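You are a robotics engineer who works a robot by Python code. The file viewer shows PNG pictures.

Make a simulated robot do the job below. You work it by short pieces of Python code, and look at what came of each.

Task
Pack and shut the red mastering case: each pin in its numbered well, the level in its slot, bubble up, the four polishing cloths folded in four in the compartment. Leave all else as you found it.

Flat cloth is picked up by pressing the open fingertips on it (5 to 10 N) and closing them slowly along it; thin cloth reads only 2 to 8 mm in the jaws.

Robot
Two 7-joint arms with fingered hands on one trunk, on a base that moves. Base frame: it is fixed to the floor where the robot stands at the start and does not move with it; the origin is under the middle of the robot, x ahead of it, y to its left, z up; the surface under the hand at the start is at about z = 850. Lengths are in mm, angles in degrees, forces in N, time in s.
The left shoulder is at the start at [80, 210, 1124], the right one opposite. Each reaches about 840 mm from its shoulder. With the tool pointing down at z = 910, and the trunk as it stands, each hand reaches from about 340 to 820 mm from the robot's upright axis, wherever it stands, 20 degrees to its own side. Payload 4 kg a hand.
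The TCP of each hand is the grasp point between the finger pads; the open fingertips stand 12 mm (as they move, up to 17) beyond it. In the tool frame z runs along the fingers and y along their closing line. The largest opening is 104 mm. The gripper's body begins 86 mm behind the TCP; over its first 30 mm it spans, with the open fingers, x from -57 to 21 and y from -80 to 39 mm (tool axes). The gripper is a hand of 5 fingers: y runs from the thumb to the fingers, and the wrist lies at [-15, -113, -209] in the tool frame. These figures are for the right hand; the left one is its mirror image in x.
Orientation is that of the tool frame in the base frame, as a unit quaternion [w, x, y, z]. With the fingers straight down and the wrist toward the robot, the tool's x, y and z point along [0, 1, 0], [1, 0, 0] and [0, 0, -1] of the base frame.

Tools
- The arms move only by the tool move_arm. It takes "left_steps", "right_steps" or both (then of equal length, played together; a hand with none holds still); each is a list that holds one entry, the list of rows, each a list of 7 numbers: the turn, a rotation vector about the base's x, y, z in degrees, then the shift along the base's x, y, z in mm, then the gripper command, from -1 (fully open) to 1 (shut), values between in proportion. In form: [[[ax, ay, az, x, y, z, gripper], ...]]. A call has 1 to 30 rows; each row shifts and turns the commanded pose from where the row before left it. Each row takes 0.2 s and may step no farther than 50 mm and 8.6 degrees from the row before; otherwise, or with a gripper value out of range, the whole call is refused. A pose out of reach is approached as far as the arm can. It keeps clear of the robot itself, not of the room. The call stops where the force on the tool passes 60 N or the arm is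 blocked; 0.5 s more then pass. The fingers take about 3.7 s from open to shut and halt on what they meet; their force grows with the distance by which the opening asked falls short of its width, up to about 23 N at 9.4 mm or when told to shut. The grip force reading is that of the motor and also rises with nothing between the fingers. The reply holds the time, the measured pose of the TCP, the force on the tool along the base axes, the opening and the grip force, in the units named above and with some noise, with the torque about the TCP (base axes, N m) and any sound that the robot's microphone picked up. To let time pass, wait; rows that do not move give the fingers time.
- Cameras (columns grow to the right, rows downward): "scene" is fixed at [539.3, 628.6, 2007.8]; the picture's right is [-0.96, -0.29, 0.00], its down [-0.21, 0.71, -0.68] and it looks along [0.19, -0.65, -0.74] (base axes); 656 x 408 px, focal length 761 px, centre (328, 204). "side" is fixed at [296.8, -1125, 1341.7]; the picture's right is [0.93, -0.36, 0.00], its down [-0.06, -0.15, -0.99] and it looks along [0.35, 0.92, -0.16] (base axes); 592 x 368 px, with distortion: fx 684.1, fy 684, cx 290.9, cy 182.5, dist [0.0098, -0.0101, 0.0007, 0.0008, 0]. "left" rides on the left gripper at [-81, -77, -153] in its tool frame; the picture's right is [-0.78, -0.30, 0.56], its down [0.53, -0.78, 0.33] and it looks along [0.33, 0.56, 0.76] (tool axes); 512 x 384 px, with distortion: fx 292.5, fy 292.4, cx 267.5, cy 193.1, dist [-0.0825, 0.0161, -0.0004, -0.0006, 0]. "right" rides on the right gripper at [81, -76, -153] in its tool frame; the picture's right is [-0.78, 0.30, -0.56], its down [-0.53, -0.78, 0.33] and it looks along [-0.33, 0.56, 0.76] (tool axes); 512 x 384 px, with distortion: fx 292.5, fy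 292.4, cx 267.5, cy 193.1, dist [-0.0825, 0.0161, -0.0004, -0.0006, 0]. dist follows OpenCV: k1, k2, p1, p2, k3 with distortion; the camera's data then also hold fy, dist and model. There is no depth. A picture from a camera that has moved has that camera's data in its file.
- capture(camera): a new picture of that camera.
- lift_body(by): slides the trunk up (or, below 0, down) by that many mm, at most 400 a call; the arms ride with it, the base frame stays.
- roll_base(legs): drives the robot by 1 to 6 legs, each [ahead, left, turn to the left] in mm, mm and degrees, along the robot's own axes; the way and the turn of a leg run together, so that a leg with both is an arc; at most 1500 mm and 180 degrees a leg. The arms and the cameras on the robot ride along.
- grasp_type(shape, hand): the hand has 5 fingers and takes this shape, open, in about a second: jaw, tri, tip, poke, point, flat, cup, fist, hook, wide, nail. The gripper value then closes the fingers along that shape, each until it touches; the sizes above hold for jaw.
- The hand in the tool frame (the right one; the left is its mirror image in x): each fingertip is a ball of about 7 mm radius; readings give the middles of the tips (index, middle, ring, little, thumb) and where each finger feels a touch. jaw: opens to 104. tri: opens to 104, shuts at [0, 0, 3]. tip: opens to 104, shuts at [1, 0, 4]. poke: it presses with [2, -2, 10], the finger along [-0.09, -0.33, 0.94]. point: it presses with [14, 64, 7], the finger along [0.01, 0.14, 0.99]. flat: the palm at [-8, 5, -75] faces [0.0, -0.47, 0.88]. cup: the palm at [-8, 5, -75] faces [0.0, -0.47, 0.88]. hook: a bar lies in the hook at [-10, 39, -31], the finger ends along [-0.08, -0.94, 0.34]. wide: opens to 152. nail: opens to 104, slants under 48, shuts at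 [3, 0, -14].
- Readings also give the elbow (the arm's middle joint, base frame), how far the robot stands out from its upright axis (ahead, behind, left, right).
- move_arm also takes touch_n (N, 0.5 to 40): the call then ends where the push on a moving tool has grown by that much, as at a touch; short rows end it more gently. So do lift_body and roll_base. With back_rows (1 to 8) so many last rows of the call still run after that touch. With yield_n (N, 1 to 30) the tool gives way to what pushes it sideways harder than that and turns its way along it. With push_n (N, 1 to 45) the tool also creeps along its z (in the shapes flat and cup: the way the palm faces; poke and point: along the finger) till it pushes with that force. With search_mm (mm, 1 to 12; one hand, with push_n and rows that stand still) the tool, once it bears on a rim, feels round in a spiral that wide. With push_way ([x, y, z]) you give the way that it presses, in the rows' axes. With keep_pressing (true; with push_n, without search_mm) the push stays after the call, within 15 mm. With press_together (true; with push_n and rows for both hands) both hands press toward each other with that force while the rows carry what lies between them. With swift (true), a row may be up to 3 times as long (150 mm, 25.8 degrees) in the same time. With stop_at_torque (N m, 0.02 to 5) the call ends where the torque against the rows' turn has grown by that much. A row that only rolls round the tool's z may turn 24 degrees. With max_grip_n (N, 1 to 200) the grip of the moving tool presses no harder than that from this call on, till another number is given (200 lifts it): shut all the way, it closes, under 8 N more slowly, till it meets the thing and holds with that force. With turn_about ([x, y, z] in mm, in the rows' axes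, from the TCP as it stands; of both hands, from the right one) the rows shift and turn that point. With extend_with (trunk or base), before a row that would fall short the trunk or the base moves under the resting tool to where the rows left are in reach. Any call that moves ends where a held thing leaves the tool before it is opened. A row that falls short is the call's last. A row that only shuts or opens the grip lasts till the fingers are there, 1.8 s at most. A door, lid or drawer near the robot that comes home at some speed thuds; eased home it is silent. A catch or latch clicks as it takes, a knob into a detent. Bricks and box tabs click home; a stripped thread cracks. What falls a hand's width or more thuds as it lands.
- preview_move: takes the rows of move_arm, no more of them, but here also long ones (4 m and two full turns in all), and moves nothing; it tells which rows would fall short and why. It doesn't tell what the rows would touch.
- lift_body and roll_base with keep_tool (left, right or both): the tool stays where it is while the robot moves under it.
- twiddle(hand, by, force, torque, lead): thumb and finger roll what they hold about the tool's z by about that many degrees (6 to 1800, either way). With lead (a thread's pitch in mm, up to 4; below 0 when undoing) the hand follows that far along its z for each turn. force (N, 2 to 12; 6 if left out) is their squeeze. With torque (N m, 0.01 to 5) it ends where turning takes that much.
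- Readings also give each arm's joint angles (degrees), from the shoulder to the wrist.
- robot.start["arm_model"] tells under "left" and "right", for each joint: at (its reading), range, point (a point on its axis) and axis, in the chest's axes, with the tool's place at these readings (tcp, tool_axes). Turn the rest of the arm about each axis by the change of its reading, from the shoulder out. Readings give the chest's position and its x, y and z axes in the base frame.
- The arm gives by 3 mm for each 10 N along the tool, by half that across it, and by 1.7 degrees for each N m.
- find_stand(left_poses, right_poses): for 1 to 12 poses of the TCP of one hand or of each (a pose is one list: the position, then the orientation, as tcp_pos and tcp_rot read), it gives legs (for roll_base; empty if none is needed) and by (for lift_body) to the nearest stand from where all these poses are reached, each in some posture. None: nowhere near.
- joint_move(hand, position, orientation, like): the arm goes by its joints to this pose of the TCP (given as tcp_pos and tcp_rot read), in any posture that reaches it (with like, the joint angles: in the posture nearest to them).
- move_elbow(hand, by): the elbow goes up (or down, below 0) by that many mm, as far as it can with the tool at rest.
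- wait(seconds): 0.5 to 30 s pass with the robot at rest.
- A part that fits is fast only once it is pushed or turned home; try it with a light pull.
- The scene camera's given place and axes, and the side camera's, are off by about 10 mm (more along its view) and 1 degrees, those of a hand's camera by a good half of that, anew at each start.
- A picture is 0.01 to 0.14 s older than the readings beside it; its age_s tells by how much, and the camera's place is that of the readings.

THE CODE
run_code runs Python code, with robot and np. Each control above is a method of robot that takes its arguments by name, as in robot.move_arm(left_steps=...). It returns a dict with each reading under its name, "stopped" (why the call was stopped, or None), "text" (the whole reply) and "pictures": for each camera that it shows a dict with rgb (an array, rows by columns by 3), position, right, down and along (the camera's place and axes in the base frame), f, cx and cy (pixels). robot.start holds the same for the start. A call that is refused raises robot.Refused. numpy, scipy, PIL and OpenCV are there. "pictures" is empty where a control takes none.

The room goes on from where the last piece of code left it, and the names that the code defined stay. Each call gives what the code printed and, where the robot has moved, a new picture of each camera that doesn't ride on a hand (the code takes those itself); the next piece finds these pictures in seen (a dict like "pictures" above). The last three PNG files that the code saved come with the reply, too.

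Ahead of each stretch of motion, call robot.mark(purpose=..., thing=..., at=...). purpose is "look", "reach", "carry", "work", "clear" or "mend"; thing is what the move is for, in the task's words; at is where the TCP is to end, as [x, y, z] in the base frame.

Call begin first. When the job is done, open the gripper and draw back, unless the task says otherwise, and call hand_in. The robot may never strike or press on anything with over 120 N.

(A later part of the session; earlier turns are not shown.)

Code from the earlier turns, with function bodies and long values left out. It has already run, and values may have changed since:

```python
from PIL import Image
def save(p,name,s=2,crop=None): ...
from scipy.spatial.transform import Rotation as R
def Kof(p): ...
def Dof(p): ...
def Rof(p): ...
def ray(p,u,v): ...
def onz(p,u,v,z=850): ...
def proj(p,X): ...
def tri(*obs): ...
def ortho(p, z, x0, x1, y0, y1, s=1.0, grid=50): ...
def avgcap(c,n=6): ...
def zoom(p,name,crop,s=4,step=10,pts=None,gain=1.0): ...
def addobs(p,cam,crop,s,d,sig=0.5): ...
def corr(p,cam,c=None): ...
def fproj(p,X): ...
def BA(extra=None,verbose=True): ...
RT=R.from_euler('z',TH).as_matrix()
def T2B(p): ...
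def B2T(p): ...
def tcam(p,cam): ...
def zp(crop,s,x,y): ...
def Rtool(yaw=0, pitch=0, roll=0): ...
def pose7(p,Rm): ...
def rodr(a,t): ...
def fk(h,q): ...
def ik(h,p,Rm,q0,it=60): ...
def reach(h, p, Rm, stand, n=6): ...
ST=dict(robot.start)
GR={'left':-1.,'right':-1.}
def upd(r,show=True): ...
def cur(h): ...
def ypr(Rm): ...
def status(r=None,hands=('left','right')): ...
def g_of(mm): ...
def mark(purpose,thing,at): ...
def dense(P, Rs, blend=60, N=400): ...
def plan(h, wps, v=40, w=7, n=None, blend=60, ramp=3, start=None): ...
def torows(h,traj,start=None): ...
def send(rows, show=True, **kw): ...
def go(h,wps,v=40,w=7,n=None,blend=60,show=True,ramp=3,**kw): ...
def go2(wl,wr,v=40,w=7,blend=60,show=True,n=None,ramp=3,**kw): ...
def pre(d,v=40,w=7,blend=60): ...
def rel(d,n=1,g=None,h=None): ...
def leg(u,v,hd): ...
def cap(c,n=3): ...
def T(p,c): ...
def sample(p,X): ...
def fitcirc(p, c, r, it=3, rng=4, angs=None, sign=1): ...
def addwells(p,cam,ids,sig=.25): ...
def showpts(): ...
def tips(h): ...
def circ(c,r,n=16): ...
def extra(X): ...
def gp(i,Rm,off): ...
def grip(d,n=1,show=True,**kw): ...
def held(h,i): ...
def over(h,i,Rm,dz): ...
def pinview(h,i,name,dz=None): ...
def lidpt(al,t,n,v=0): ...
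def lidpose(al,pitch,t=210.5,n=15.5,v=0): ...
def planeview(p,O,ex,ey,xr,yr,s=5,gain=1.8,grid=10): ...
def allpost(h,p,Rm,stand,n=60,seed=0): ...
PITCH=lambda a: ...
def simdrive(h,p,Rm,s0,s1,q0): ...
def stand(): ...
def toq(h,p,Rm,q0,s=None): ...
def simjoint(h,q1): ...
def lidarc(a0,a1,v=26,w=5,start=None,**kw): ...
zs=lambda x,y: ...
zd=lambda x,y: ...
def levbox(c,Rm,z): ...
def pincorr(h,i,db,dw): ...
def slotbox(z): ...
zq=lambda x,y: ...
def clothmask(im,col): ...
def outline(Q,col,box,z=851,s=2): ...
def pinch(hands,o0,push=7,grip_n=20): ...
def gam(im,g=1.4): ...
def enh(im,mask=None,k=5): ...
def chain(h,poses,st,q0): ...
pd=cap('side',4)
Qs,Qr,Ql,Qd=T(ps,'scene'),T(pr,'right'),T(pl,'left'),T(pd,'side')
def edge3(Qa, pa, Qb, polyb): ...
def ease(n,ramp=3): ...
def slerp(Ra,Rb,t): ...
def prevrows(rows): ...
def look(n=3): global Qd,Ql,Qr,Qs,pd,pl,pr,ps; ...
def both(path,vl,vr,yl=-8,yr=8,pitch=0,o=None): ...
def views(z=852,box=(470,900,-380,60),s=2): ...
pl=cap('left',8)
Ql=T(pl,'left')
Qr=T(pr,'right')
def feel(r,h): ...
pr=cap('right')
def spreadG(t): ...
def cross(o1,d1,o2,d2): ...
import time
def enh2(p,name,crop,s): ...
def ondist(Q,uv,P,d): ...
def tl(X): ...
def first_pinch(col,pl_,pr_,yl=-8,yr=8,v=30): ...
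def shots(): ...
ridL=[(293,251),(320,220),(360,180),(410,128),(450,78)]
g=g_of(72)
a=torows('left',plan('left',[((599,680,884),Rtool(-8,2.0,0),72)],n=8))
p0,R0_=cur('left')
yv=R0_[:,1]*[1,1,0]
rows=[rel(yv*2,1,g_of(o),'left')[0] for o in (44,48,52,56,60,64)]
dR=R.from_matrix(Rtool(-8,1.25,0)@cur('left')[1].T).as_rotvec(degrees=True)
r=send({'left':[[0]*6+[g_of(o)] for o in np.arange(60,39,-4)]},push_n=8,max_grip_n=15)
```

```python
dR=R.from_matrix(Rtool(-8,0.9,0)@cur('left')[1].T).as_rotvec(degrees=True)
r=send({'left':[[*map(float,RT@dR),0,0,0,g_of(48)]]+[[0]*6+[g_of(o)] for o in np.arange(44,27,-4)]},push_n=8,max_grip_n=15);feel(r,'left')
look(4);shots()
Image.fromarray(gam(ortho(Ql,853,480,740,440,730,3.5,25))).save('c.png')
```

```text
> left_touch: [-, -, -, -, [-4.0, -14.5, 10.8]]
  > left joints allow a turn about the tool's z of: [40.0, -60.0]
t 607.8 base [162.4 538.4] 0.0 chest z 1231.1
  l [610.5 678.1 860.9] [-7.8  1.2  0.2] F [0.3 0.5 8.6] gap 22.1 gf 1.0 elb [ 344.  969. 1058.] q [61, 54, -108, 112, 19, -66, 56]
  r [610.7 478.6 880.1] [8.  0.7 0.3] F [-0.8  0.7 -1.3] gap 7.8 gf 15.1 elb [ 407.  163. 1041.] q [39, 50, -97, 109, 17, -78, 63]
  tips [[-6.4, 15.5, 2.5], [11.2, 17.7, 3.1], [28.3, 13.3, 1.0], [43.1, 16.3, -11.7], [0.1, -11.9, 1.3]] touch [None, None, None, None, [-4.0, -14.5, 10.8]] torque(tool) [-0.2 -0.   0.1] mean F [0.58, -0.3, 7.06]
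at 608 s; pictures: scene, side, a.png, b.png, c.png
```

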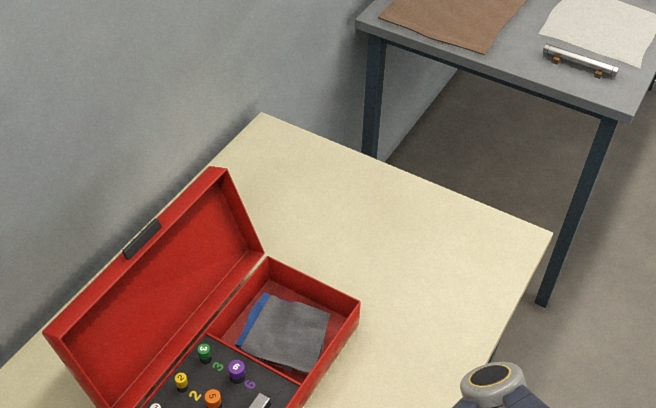

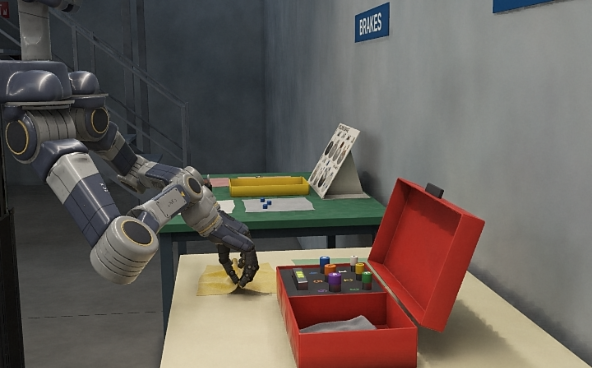

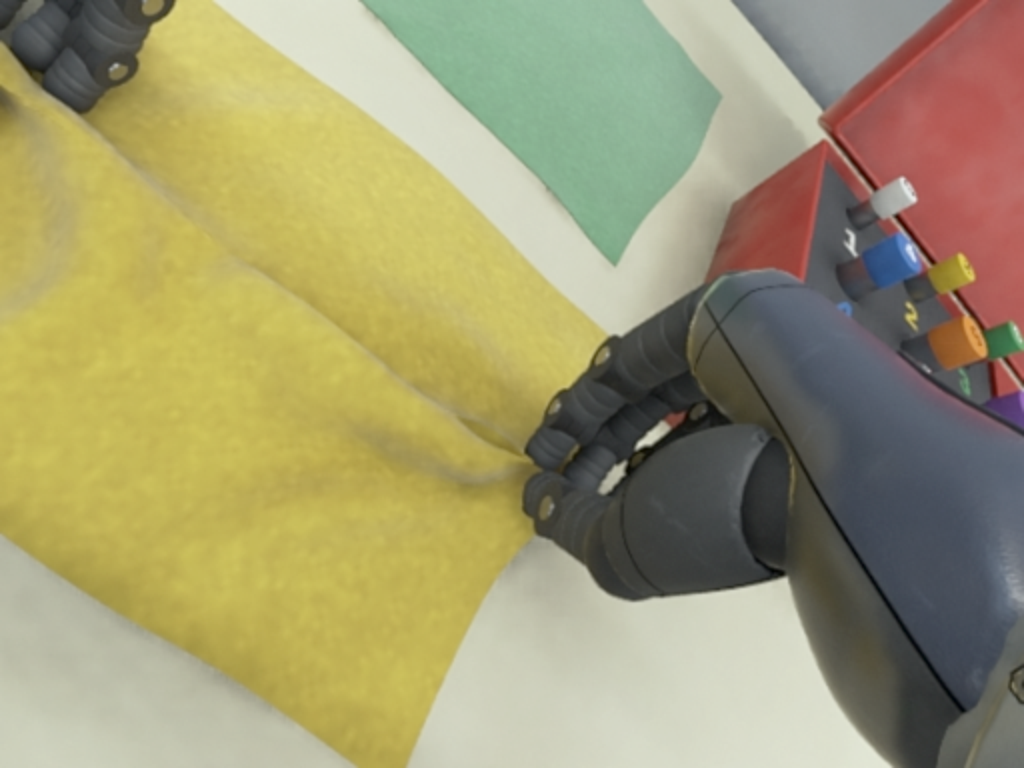

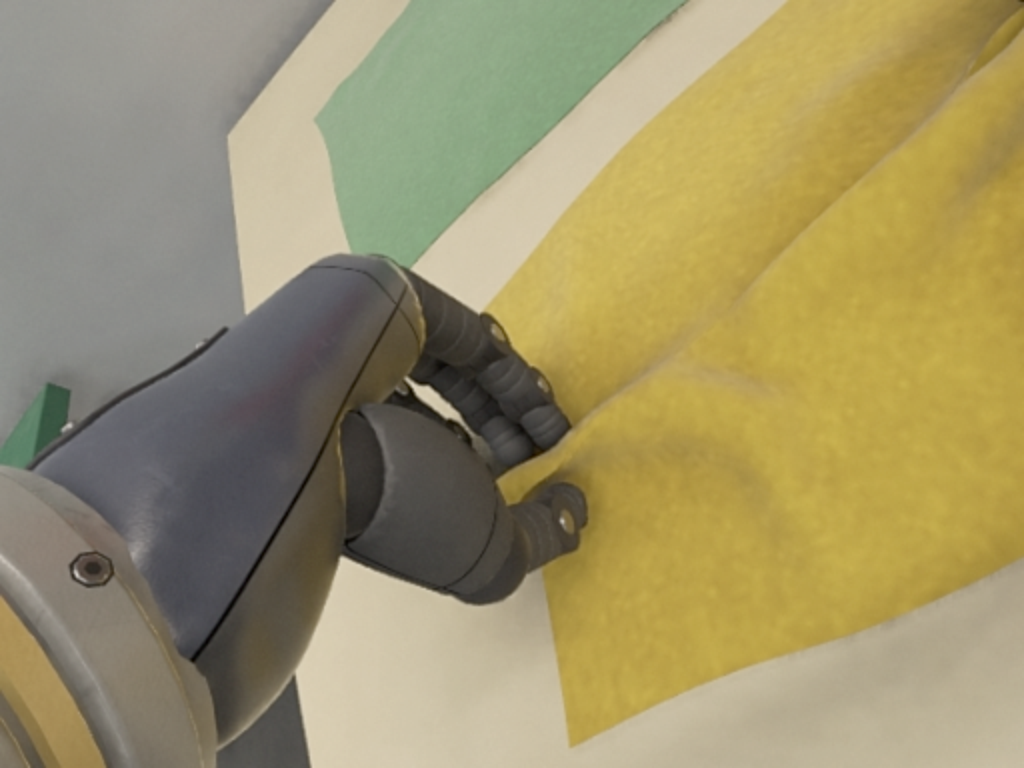

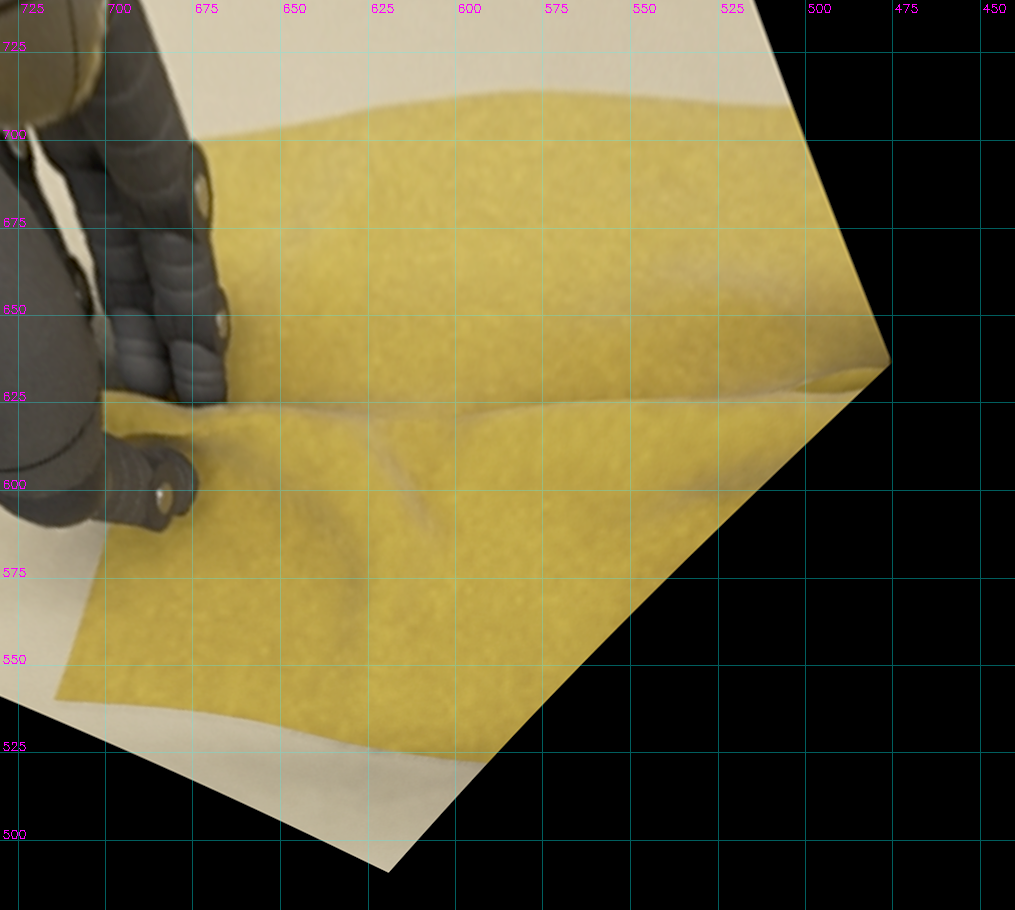

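```python
mark('mend','yellow polishing cloth',(602,677,862))
g=g_of(46)
r=send({'left':rel((1,0,16),2,GR['left'],'left')+rel((-10,0,0),4,g,'left')+rel((0,0,-12),2,g,'left')},show=False)
r=send({'left':[[0]*6+[g]]*4},push_n=8);feel(r,'left')
r=send({'left':[[0]*6+[g_of(o)] for o in np.arange(50,103,4)]},push_n=8);feel(r,'left')
look(4);shots()
Image.fromarray(gam(ortho(Ql,853,480,740,440,730,3.5,25))).save('c.png')
```

```text
> left_touch: [-, -, -, -, [-3.6, -35.4, 12.6]]
  > left joints allow a turn about the tool's z of: [40.0, -60.0]
t 610.9 base [162.4 538.4] 0.0 chest z 1231.1
  l [601.4 678.1 862.1] [-7.8  0.8 -0.1] F [-0.2  0.4  7.6] gap 46.7 gf 0.1 elb [ 338.  971. 1056.] q [62, 53, -109, 114, 19, -67, 56]
  r [610.9 478.5 879.9] [8.  0.7 0.3] F [-0.7  0.6 -0.8] gap 7.8 gf 14.7 elb [ 407.  163. 1041.] q [39, 50, -97, 109, 17, -78, 63]
  tips [[-5.7, 29.6, 4.4], [10.4, 30.4, 3.5], [27.4, 30.1, 0.9], [42.1, 32.6, -12.0], [-0.1, -31.2, 3.6]] touch [None, None, None, None, [-3.6, -35.4, 12.6]] torque(tool) [ 0.3 -0.1  0.1] mean F [-0.11, 0.55, 7.16]
  > left joints allow a turn about the tool's z of: [40.0, -60.0]
t 618.8 base [162.4 538.4] 0.0 chest z 1231.1
  l [601.9 678.2 860.7] [-8.   1.4  0. ] F [0.3 0.3 7.9] gap 88.8 gf 0.1 elb [ 335.  970. 1054.] q [63, 53, -109, 114, 17, -66, 56]
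  r [610.7 478.5 880.1] [8.  0.7 0.3] F [-1.   0.6 -0.9] gap 7.8 gf 15.0 elb [ 407.  163. 1041.] q [39, 50, -97, 109, 17, -78, 63]
  tips [[-6.3, 57.0, 2.6], [11.3, 57.8, 3.7], [28.2, 59.2, 0.3], [42.6, 55.2, -19.1], [-1.4, -55.1, 1.0]] touch None torque(tool) [-0.1 -0.1  0.1] mean F [0.27, 0.17, 7.82]
at 619 s; pictures: scene, side, a.png, b.png, c.png
```

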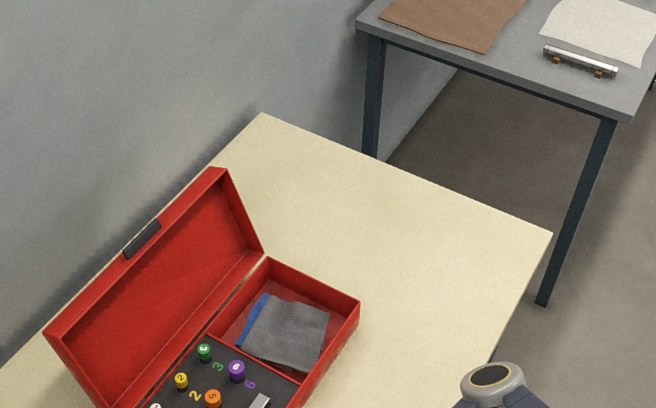

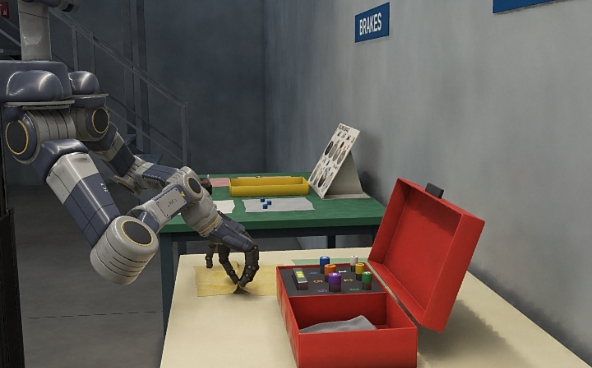

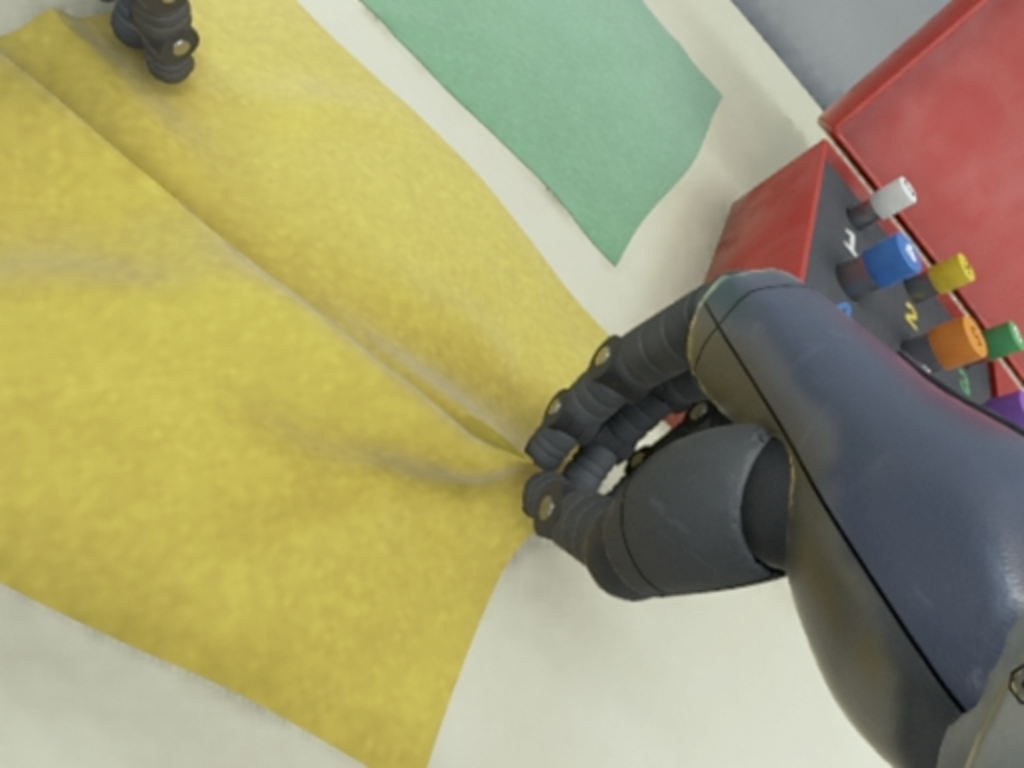

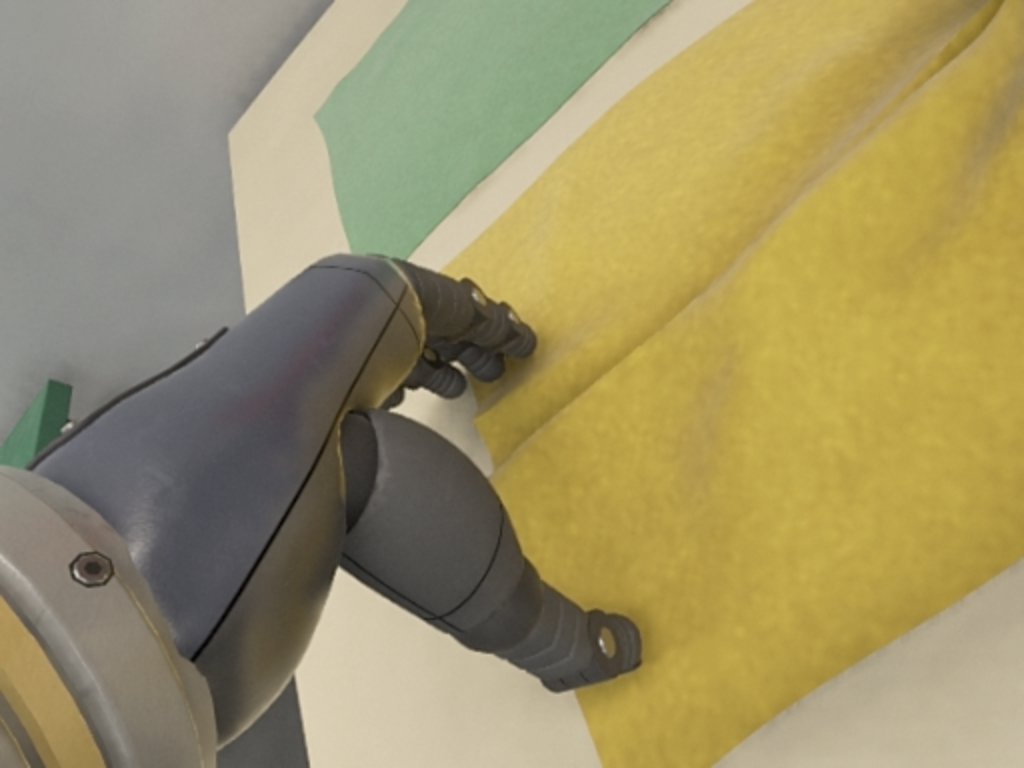

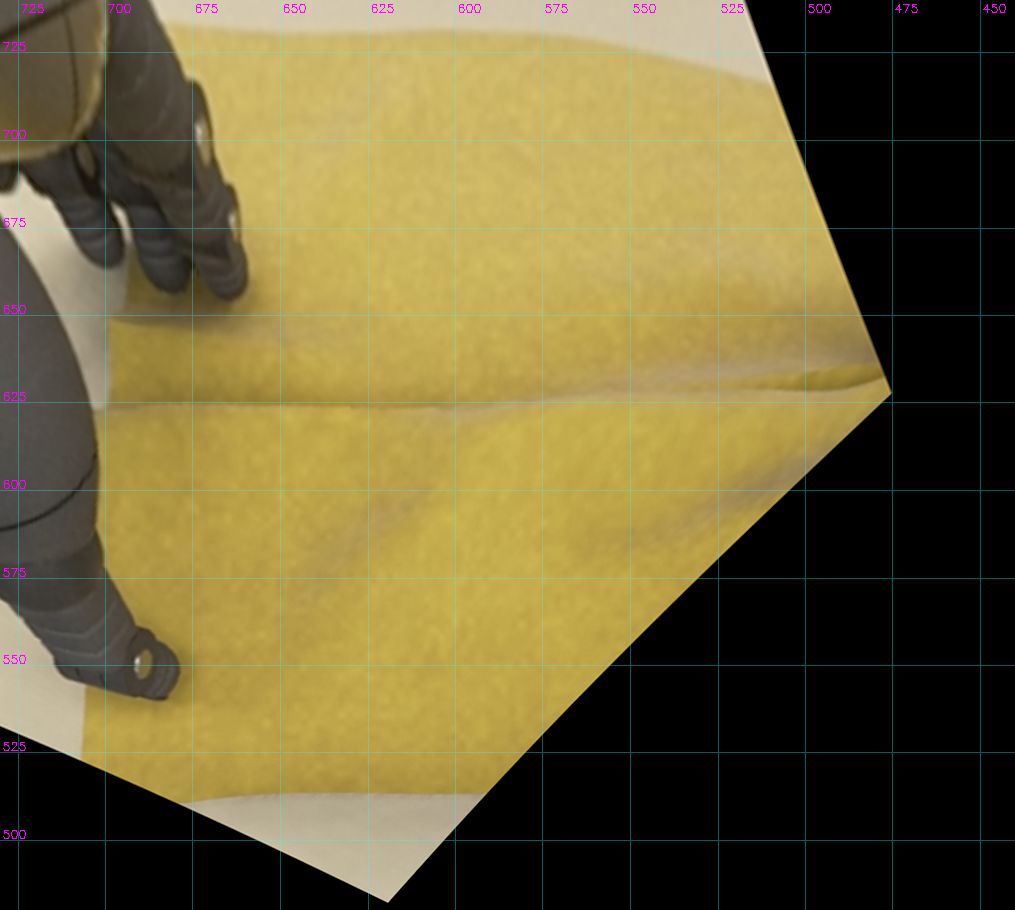

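```python
mark('mend','yellow polishing cloth',(621,675,862))
g=g_of(54)
a=torows('left',plan('left',[((603,677,880),None,None),((621,675,880),Rtool(-6,1.0,0),54),((621,675,866),None,None)],n=12,blend=10))
for row in a[1:]: row[6]=g
r=send({'left':a},show=False)
r=send({'left':[[0]*6+[g]]*4},push_n=8);feel(r,'left')
r=send({'left':[[0]*6+[g_of(o)] for o in np.arange(50,29,-4)]},push_n=8,max_grip_n=15);feel(r,'left')
look(4);shots()
Image.fromarray(gam(ortho(Ql,853,480,740,440,730,3.5,25))).save('c.png')
```

```text
> left_touch: [-, -, -, -, [-3.0, -39.2, 12.5]]
  > left joints allow a turn about the tool's z of: [210.0, -60.0]
t 623.2 base [162.4 538.4] 0.0 chest z 1231.2
  l [620.8 674.7 862.1] [-5.9  0.6  0. ] F [-0.6  0.2  9.2] gap 54.1 gf 0.0 elb [ 352.  959. 1051.] q [58, 52, -104, 110, 20, -68, 56]
  r [610.6 478.6 880. ] [8.  0.7 0.3] F [-0.4 -0.2  0. ] gap 7.8 gf 14.9 elb [ 407.  163. 1041.] q [39, 50, -97, 109, 17, -78, 63]
  tips [[-6.0, 34.1, 4.3], [9.8, 34.0, 4.7], [28.1, 34.1, -0.1], [42.5, 35.7, -12.0], [1.3, -35.0, 2.8]] touch [None, None, None, None, [-3.0, -39.2, 12.5]] torque(tool) [0.1 0.2 0. ] mean F [-0.49, 0.29, 5.81]
  > left_touch: [-, -, -, -, [-4.5, -19.8, 11.4]]
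  > left joints allow a turn about the tool's z of: [210.0, -60.0]
t 626.5 base [162.4 538.4] 0.0 chest z 1231.2
  l [621.3 673.9 861.6] [-6.   0.9 -0.2] F [ 0.5 -0.1 11.8] gap 27.8 gf 0.1 elb [ 351.  958. 1050.] q [58, 52, -104, 110, 19, -68, 56]
  r [610.6 478.5 880.1] [8.  0.7 0.3] F [-0.6 -0.1 -0.2] gap 7.8 gf 14.7 elb [ 407.  163. 1041.] q [39, 50, -97, 109, 17, -78, 63]
  tips [[-6.0, 20.9, 4.1], [10.4, 21.0, 3.0], [28.7, 22.4, -0.6], [43.0, 24.6, -13.0], [0.0, -17.2, 2.0]] touch [None, None, None, None, [-4.5, -19.8, 11.4]] torque(tool) [-0.  -0.   0.1] mean F [0.17, 0.04, 7.85]
at 627 s; pictures: scene, side, a.png, b.png, c.png
```

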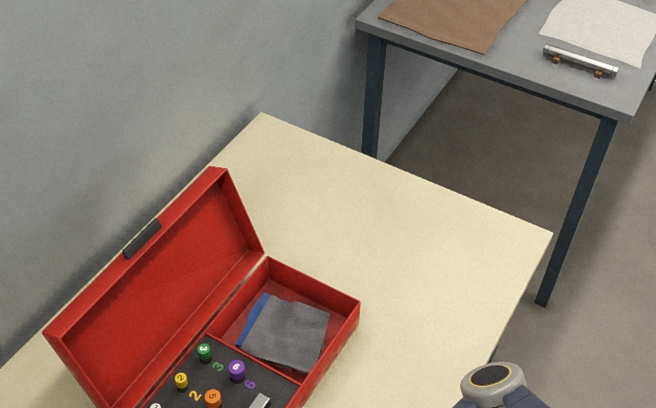

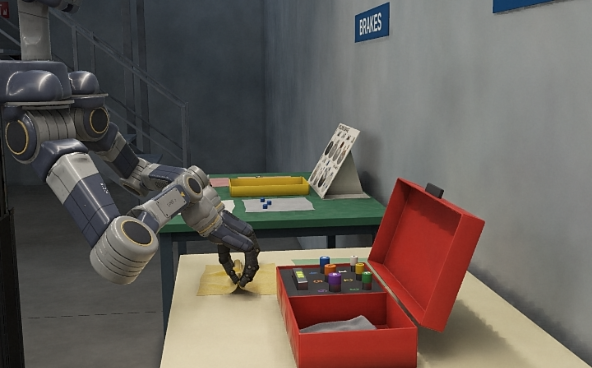

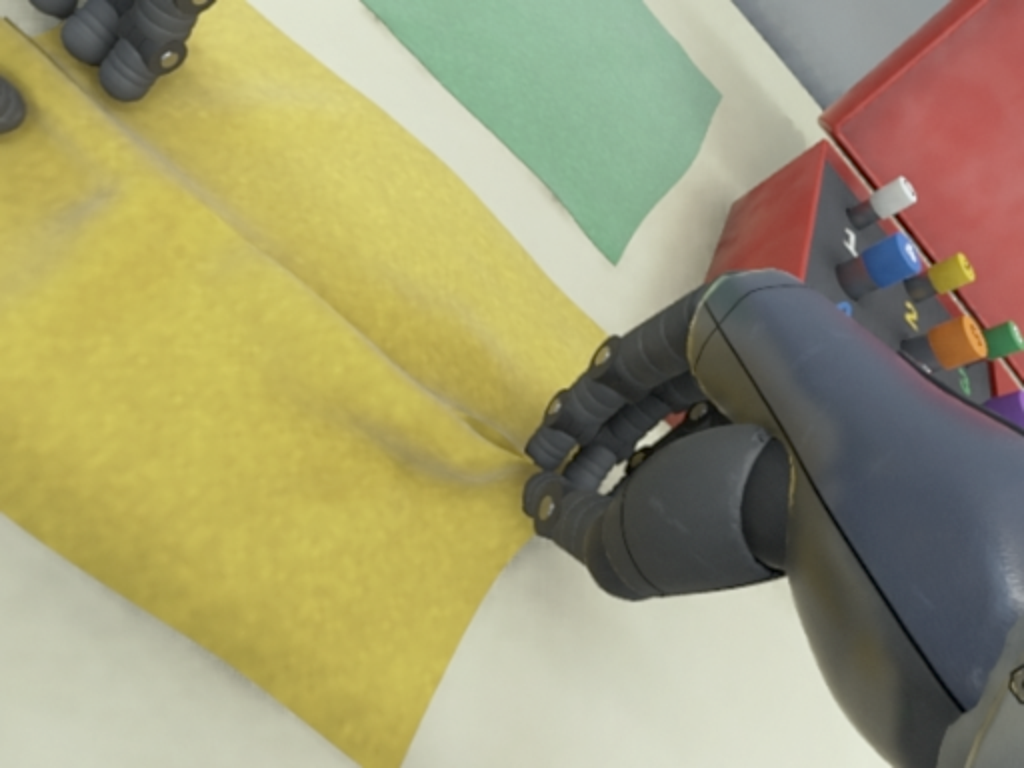

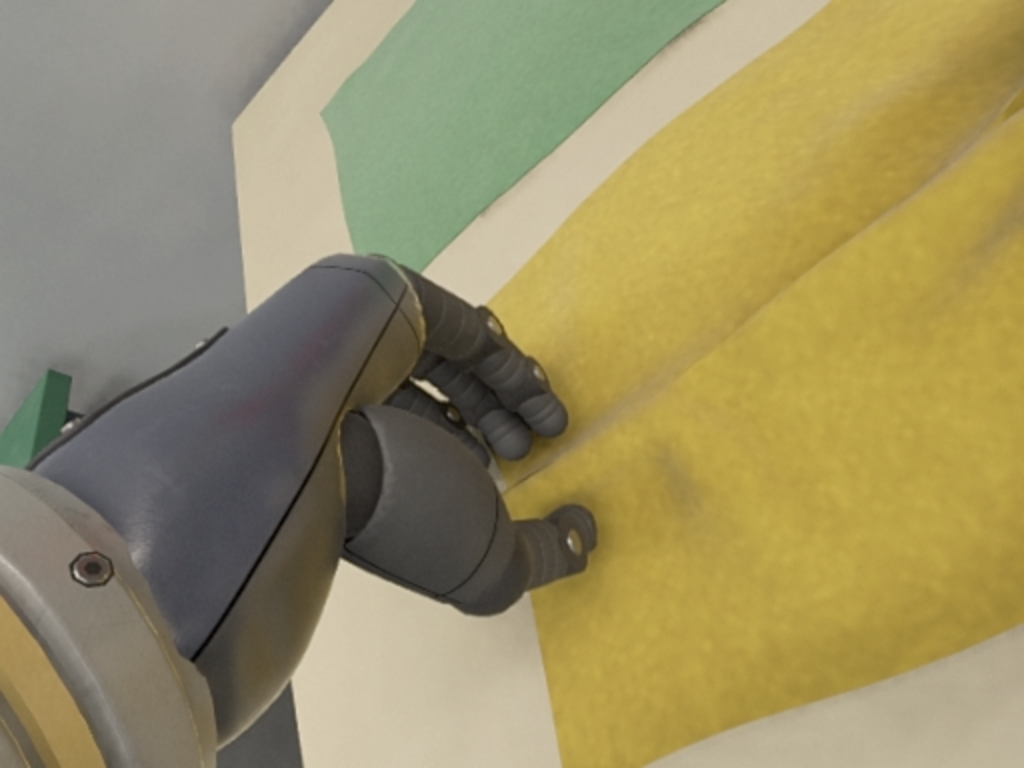

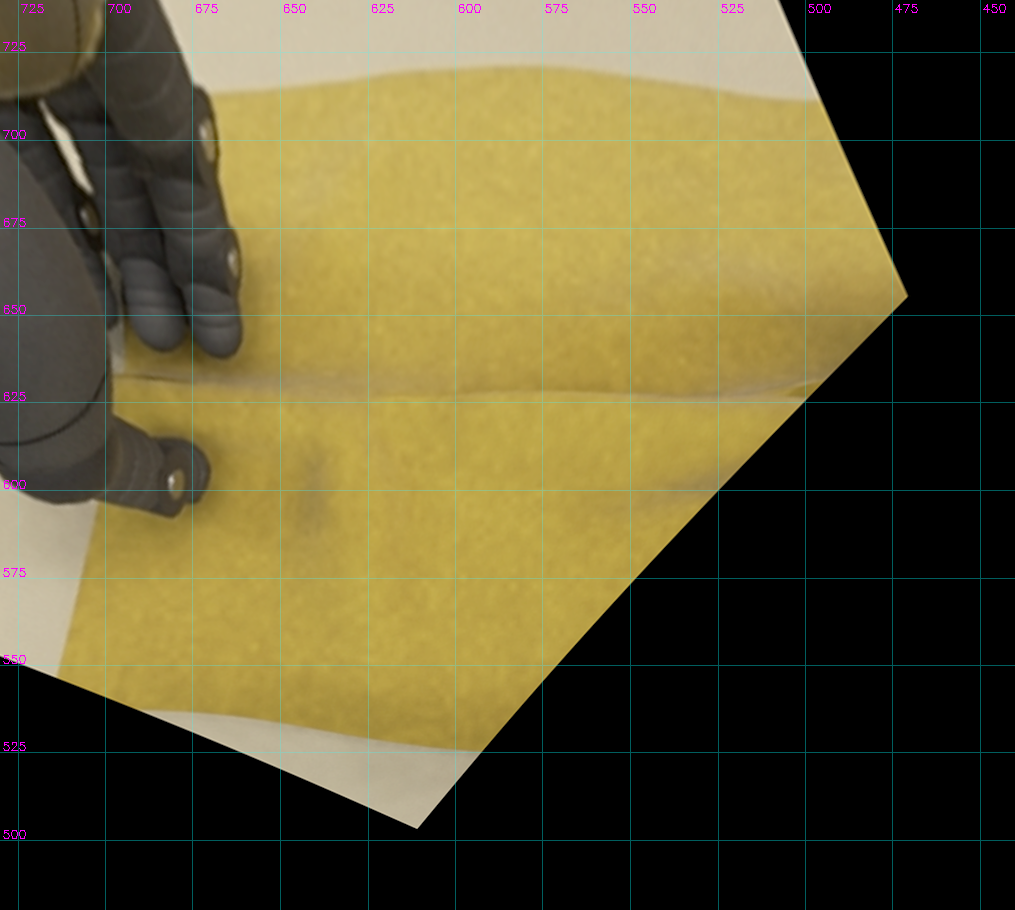

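```python
r=send({'left':[[0]*6+[g] for g in (g_of(26),g_of(22),g_of(18),g_of(14),g_of(10),1.,1.)]},push_n=7,max_grip_n=15);feel(r,'left')
mark('carry','yellow polishing cloth',(612,490,1000))
if ST['left_gripper_opening' if 'left_gripper_opening' in ST else [k for k in ST if k.startswith('left') and ('open' in k or 'gap' in k)][0]]>3:
    r=go2([((620,678,905),Rtool(-8,0.5,0),None)],[((613,481,905),None,None)],v=10,ramp=2)
look(4);shots()
```

```text
> left joints allow a turn about the tool's z of: [210.0, -60.0]
t 629.3 base [162.4 538.4] 0.0 chest z 1231.1
  l [620.5 675.  861.3] [-5.9  0.9 -0.2] F [-0.1  0.5  8.2] gap 9.9 gf 15.0 elb [ 350.  959. 1050.] q [59, 52, -105, 110, 19, -68, 56]
  r [610.7 478.7 880.2] [8.  0.7 0.3] F [-0.6  0.2 -0.1] gap 7.8 gf 14.8 elb [ 407.  163. 1041.] q [39, 50, -97, 109, 17, -78, 63]
  tips [[-5.9, 10.3, 2.5], [11.7, 11.3, 3.2], [27.3, 8.4, -0.1], [43.1, 10.2, -11.2], [-1.3, -4.1, 0.1]] touch None torque(tool) [-0.1  0.1 -0.1] mean F [0.44, 0.06, 6.67]
  > left joints allow a turn about the tool's z of: [210.0, -120.0]
  > right joints allow a turn about the tool's z of: [110.0, -220.0]
t 631.2 base [162.4 538.4] 0.0 chest z 1231.1
  l [620.2 678.  902.4] [-8.   0.2  0. ] F [-0.2  0.5  0.9] gap 6.7 gf 15.0 elb [ 360.  967. 1066.] q [57, 56, -98, 114, 27, -72, 52]
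  r [613.3 480.9 904.9] [8.  0.7 0.3] F [0.3 1.2 0.4] gap 7.8 gf 15.0 elb [ 417.  167. 1048.] q [37, 52, -93, 111, 20, -82, 62]
at 631 s; pictures: scene, side, a.png, b.png
```

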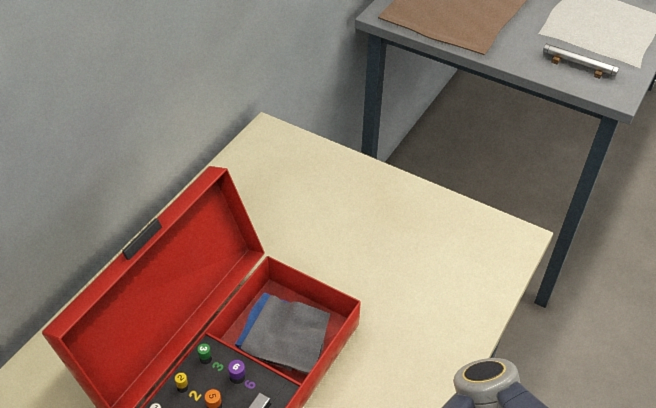

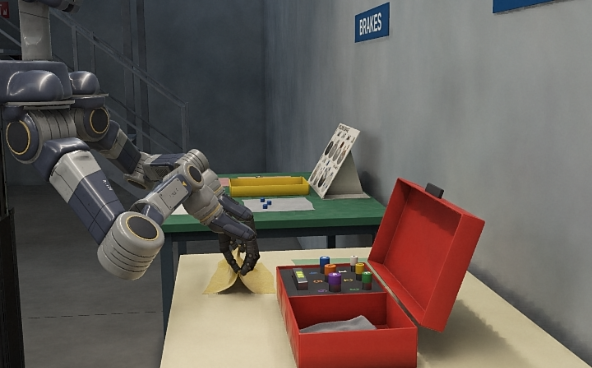

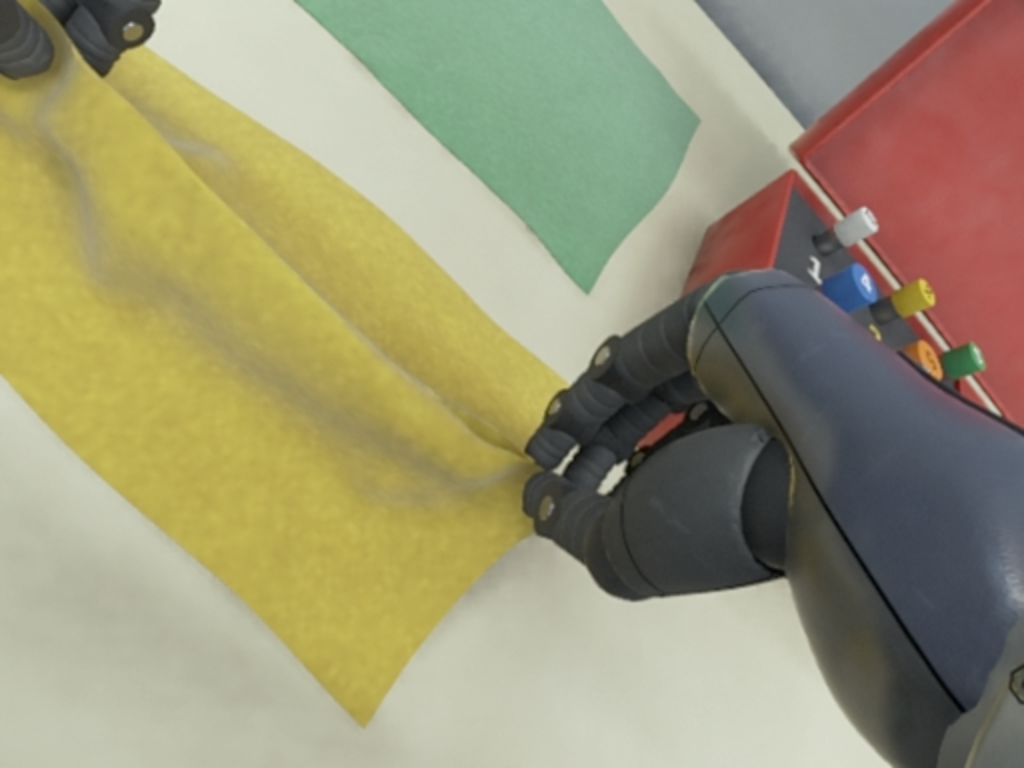

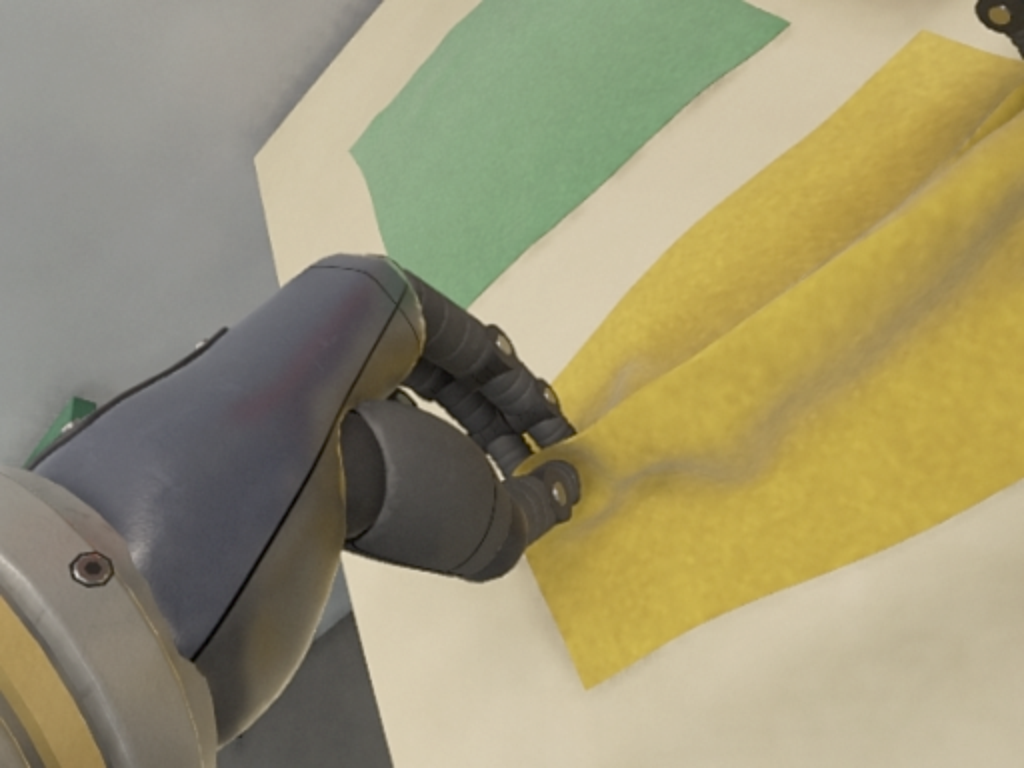

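```python
r=go2([((615,690,960),None,None),((600,715,1000),None,None)],[((612,493,960),None,None),((600,517,1000),None,None)],v=22,ramp=2)
time.sleep(1.5);look(5);shots()
zoom(pd,'c.png',(190,200,290,305),9,gain=1.2)
```

```text
> left joints allow a turn about the tool's z of: [220.0, -110.0]
  > right joints allow a turn about the tool's z of: [110.0, -230.0]
t 633.0 base [162.4 538.4] 0.0 chest z 1232.0
  l [599.8 715.4 999.5] [-7.8  0.2  0. ] F [-0.2  0.   0.4] gap 6.7 gf 14.8 elb [ 353.  997. 1111.] q [62, 67, -83, 124, 46, -83, 48]
  r [599.8 517.1 999.5] [8.  0.7 0.3] F [ 0.3  1.1 -0.4] gap 7.8 gf 15.2 elb [ 477.  209. 1088.] q [22, 62, -77, 114, 31, -100, 66]
at 634 s; pictures: scene, side, a.png, b.png, c.png
```

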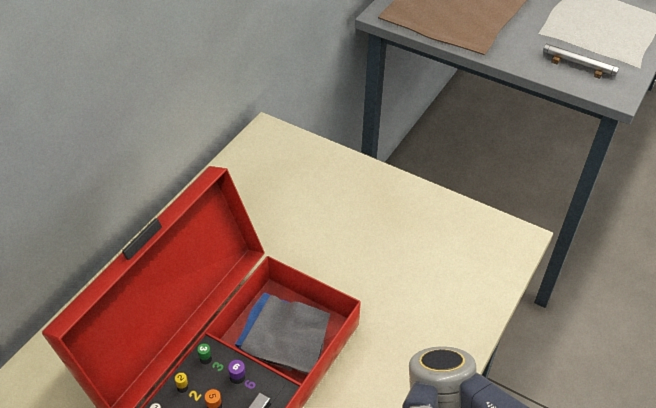

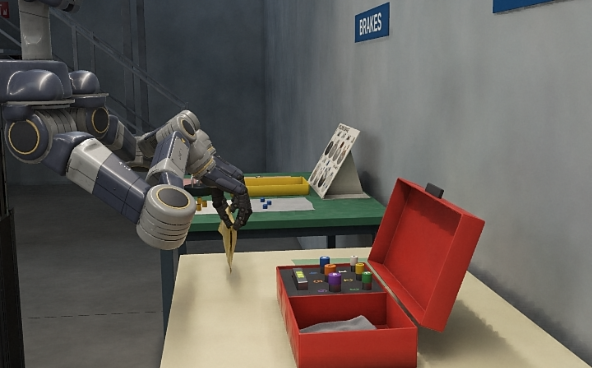

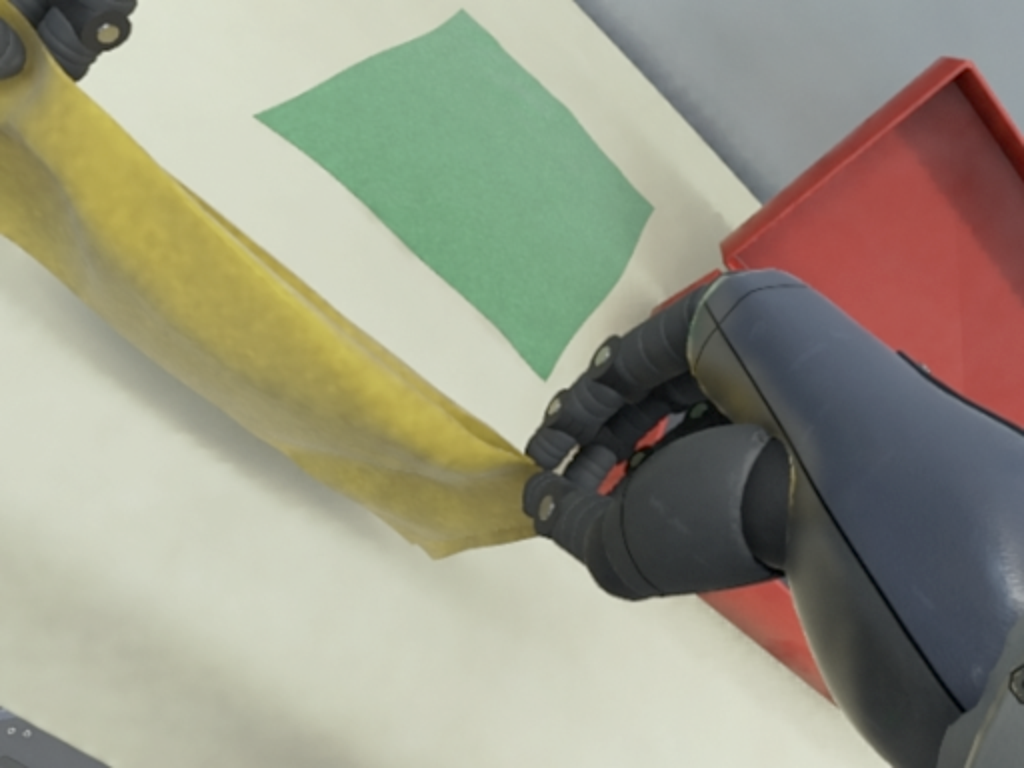

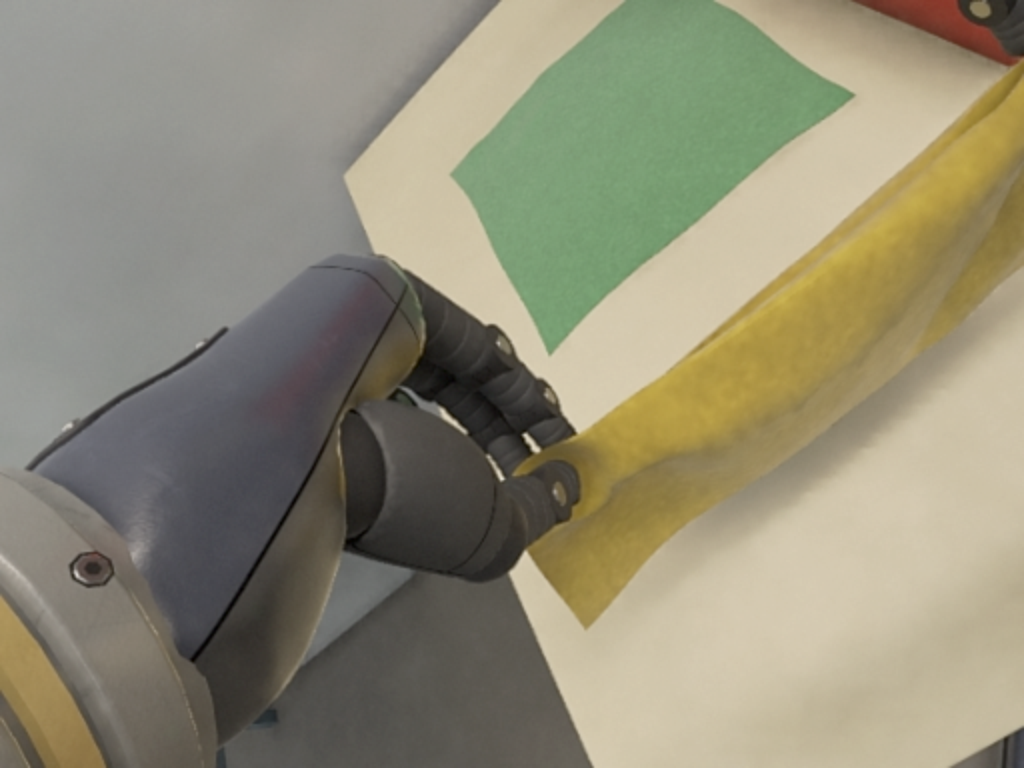

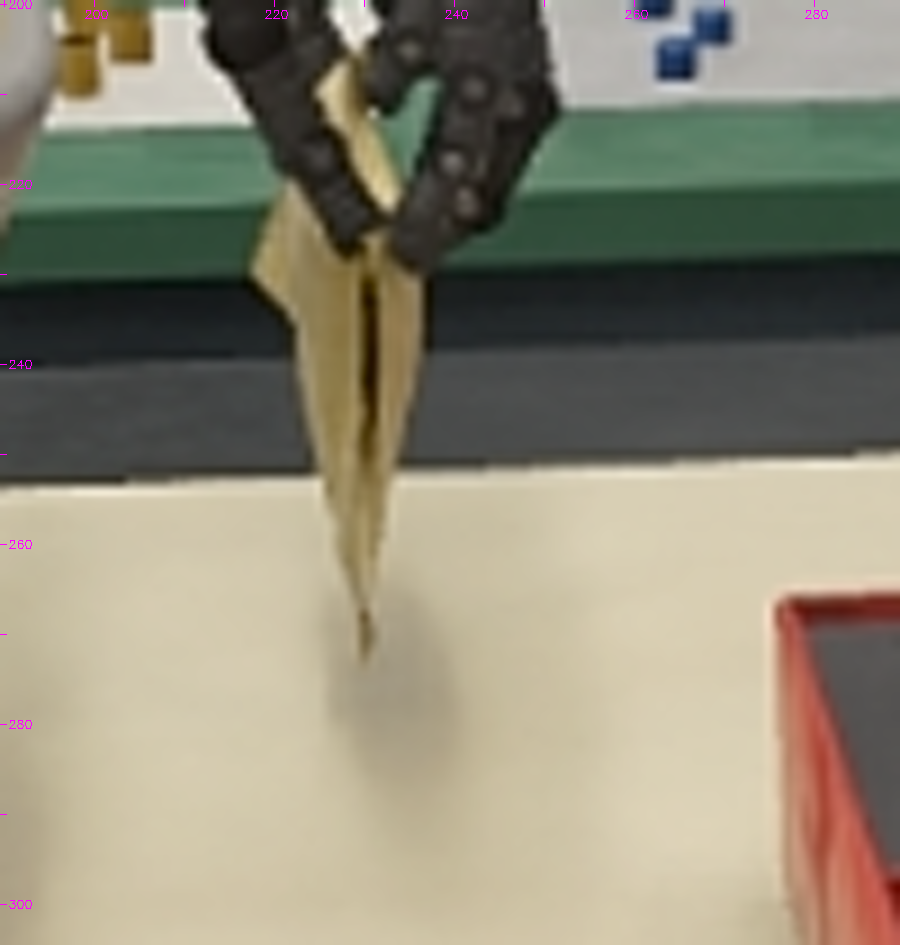

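```python
a,e=tri((Ql,294,314),(Qd,217.5,230));print('NL',a,e,np.linalg.norm(a-cur('left')[0]))
a,e=tri((Qr,218,279),(Qd,230,273));print('NR',a,e,np.linalg.norm(a-cur('right')[0]))
zoom(pl,'a.png',(235,190,385,325),7,gain=1.0)
zoom(pr,'b.png',(150,190,300,300),7,gain=1.0)
```

```text
NL [571.5 759.6 930.3] [0.5, 0.5] 86.89333356756129
NR [597.7 503.1 887.6] [0.7, 0.7] 112.81837081993739
at 634 s; pictures: a.png, b.png
```

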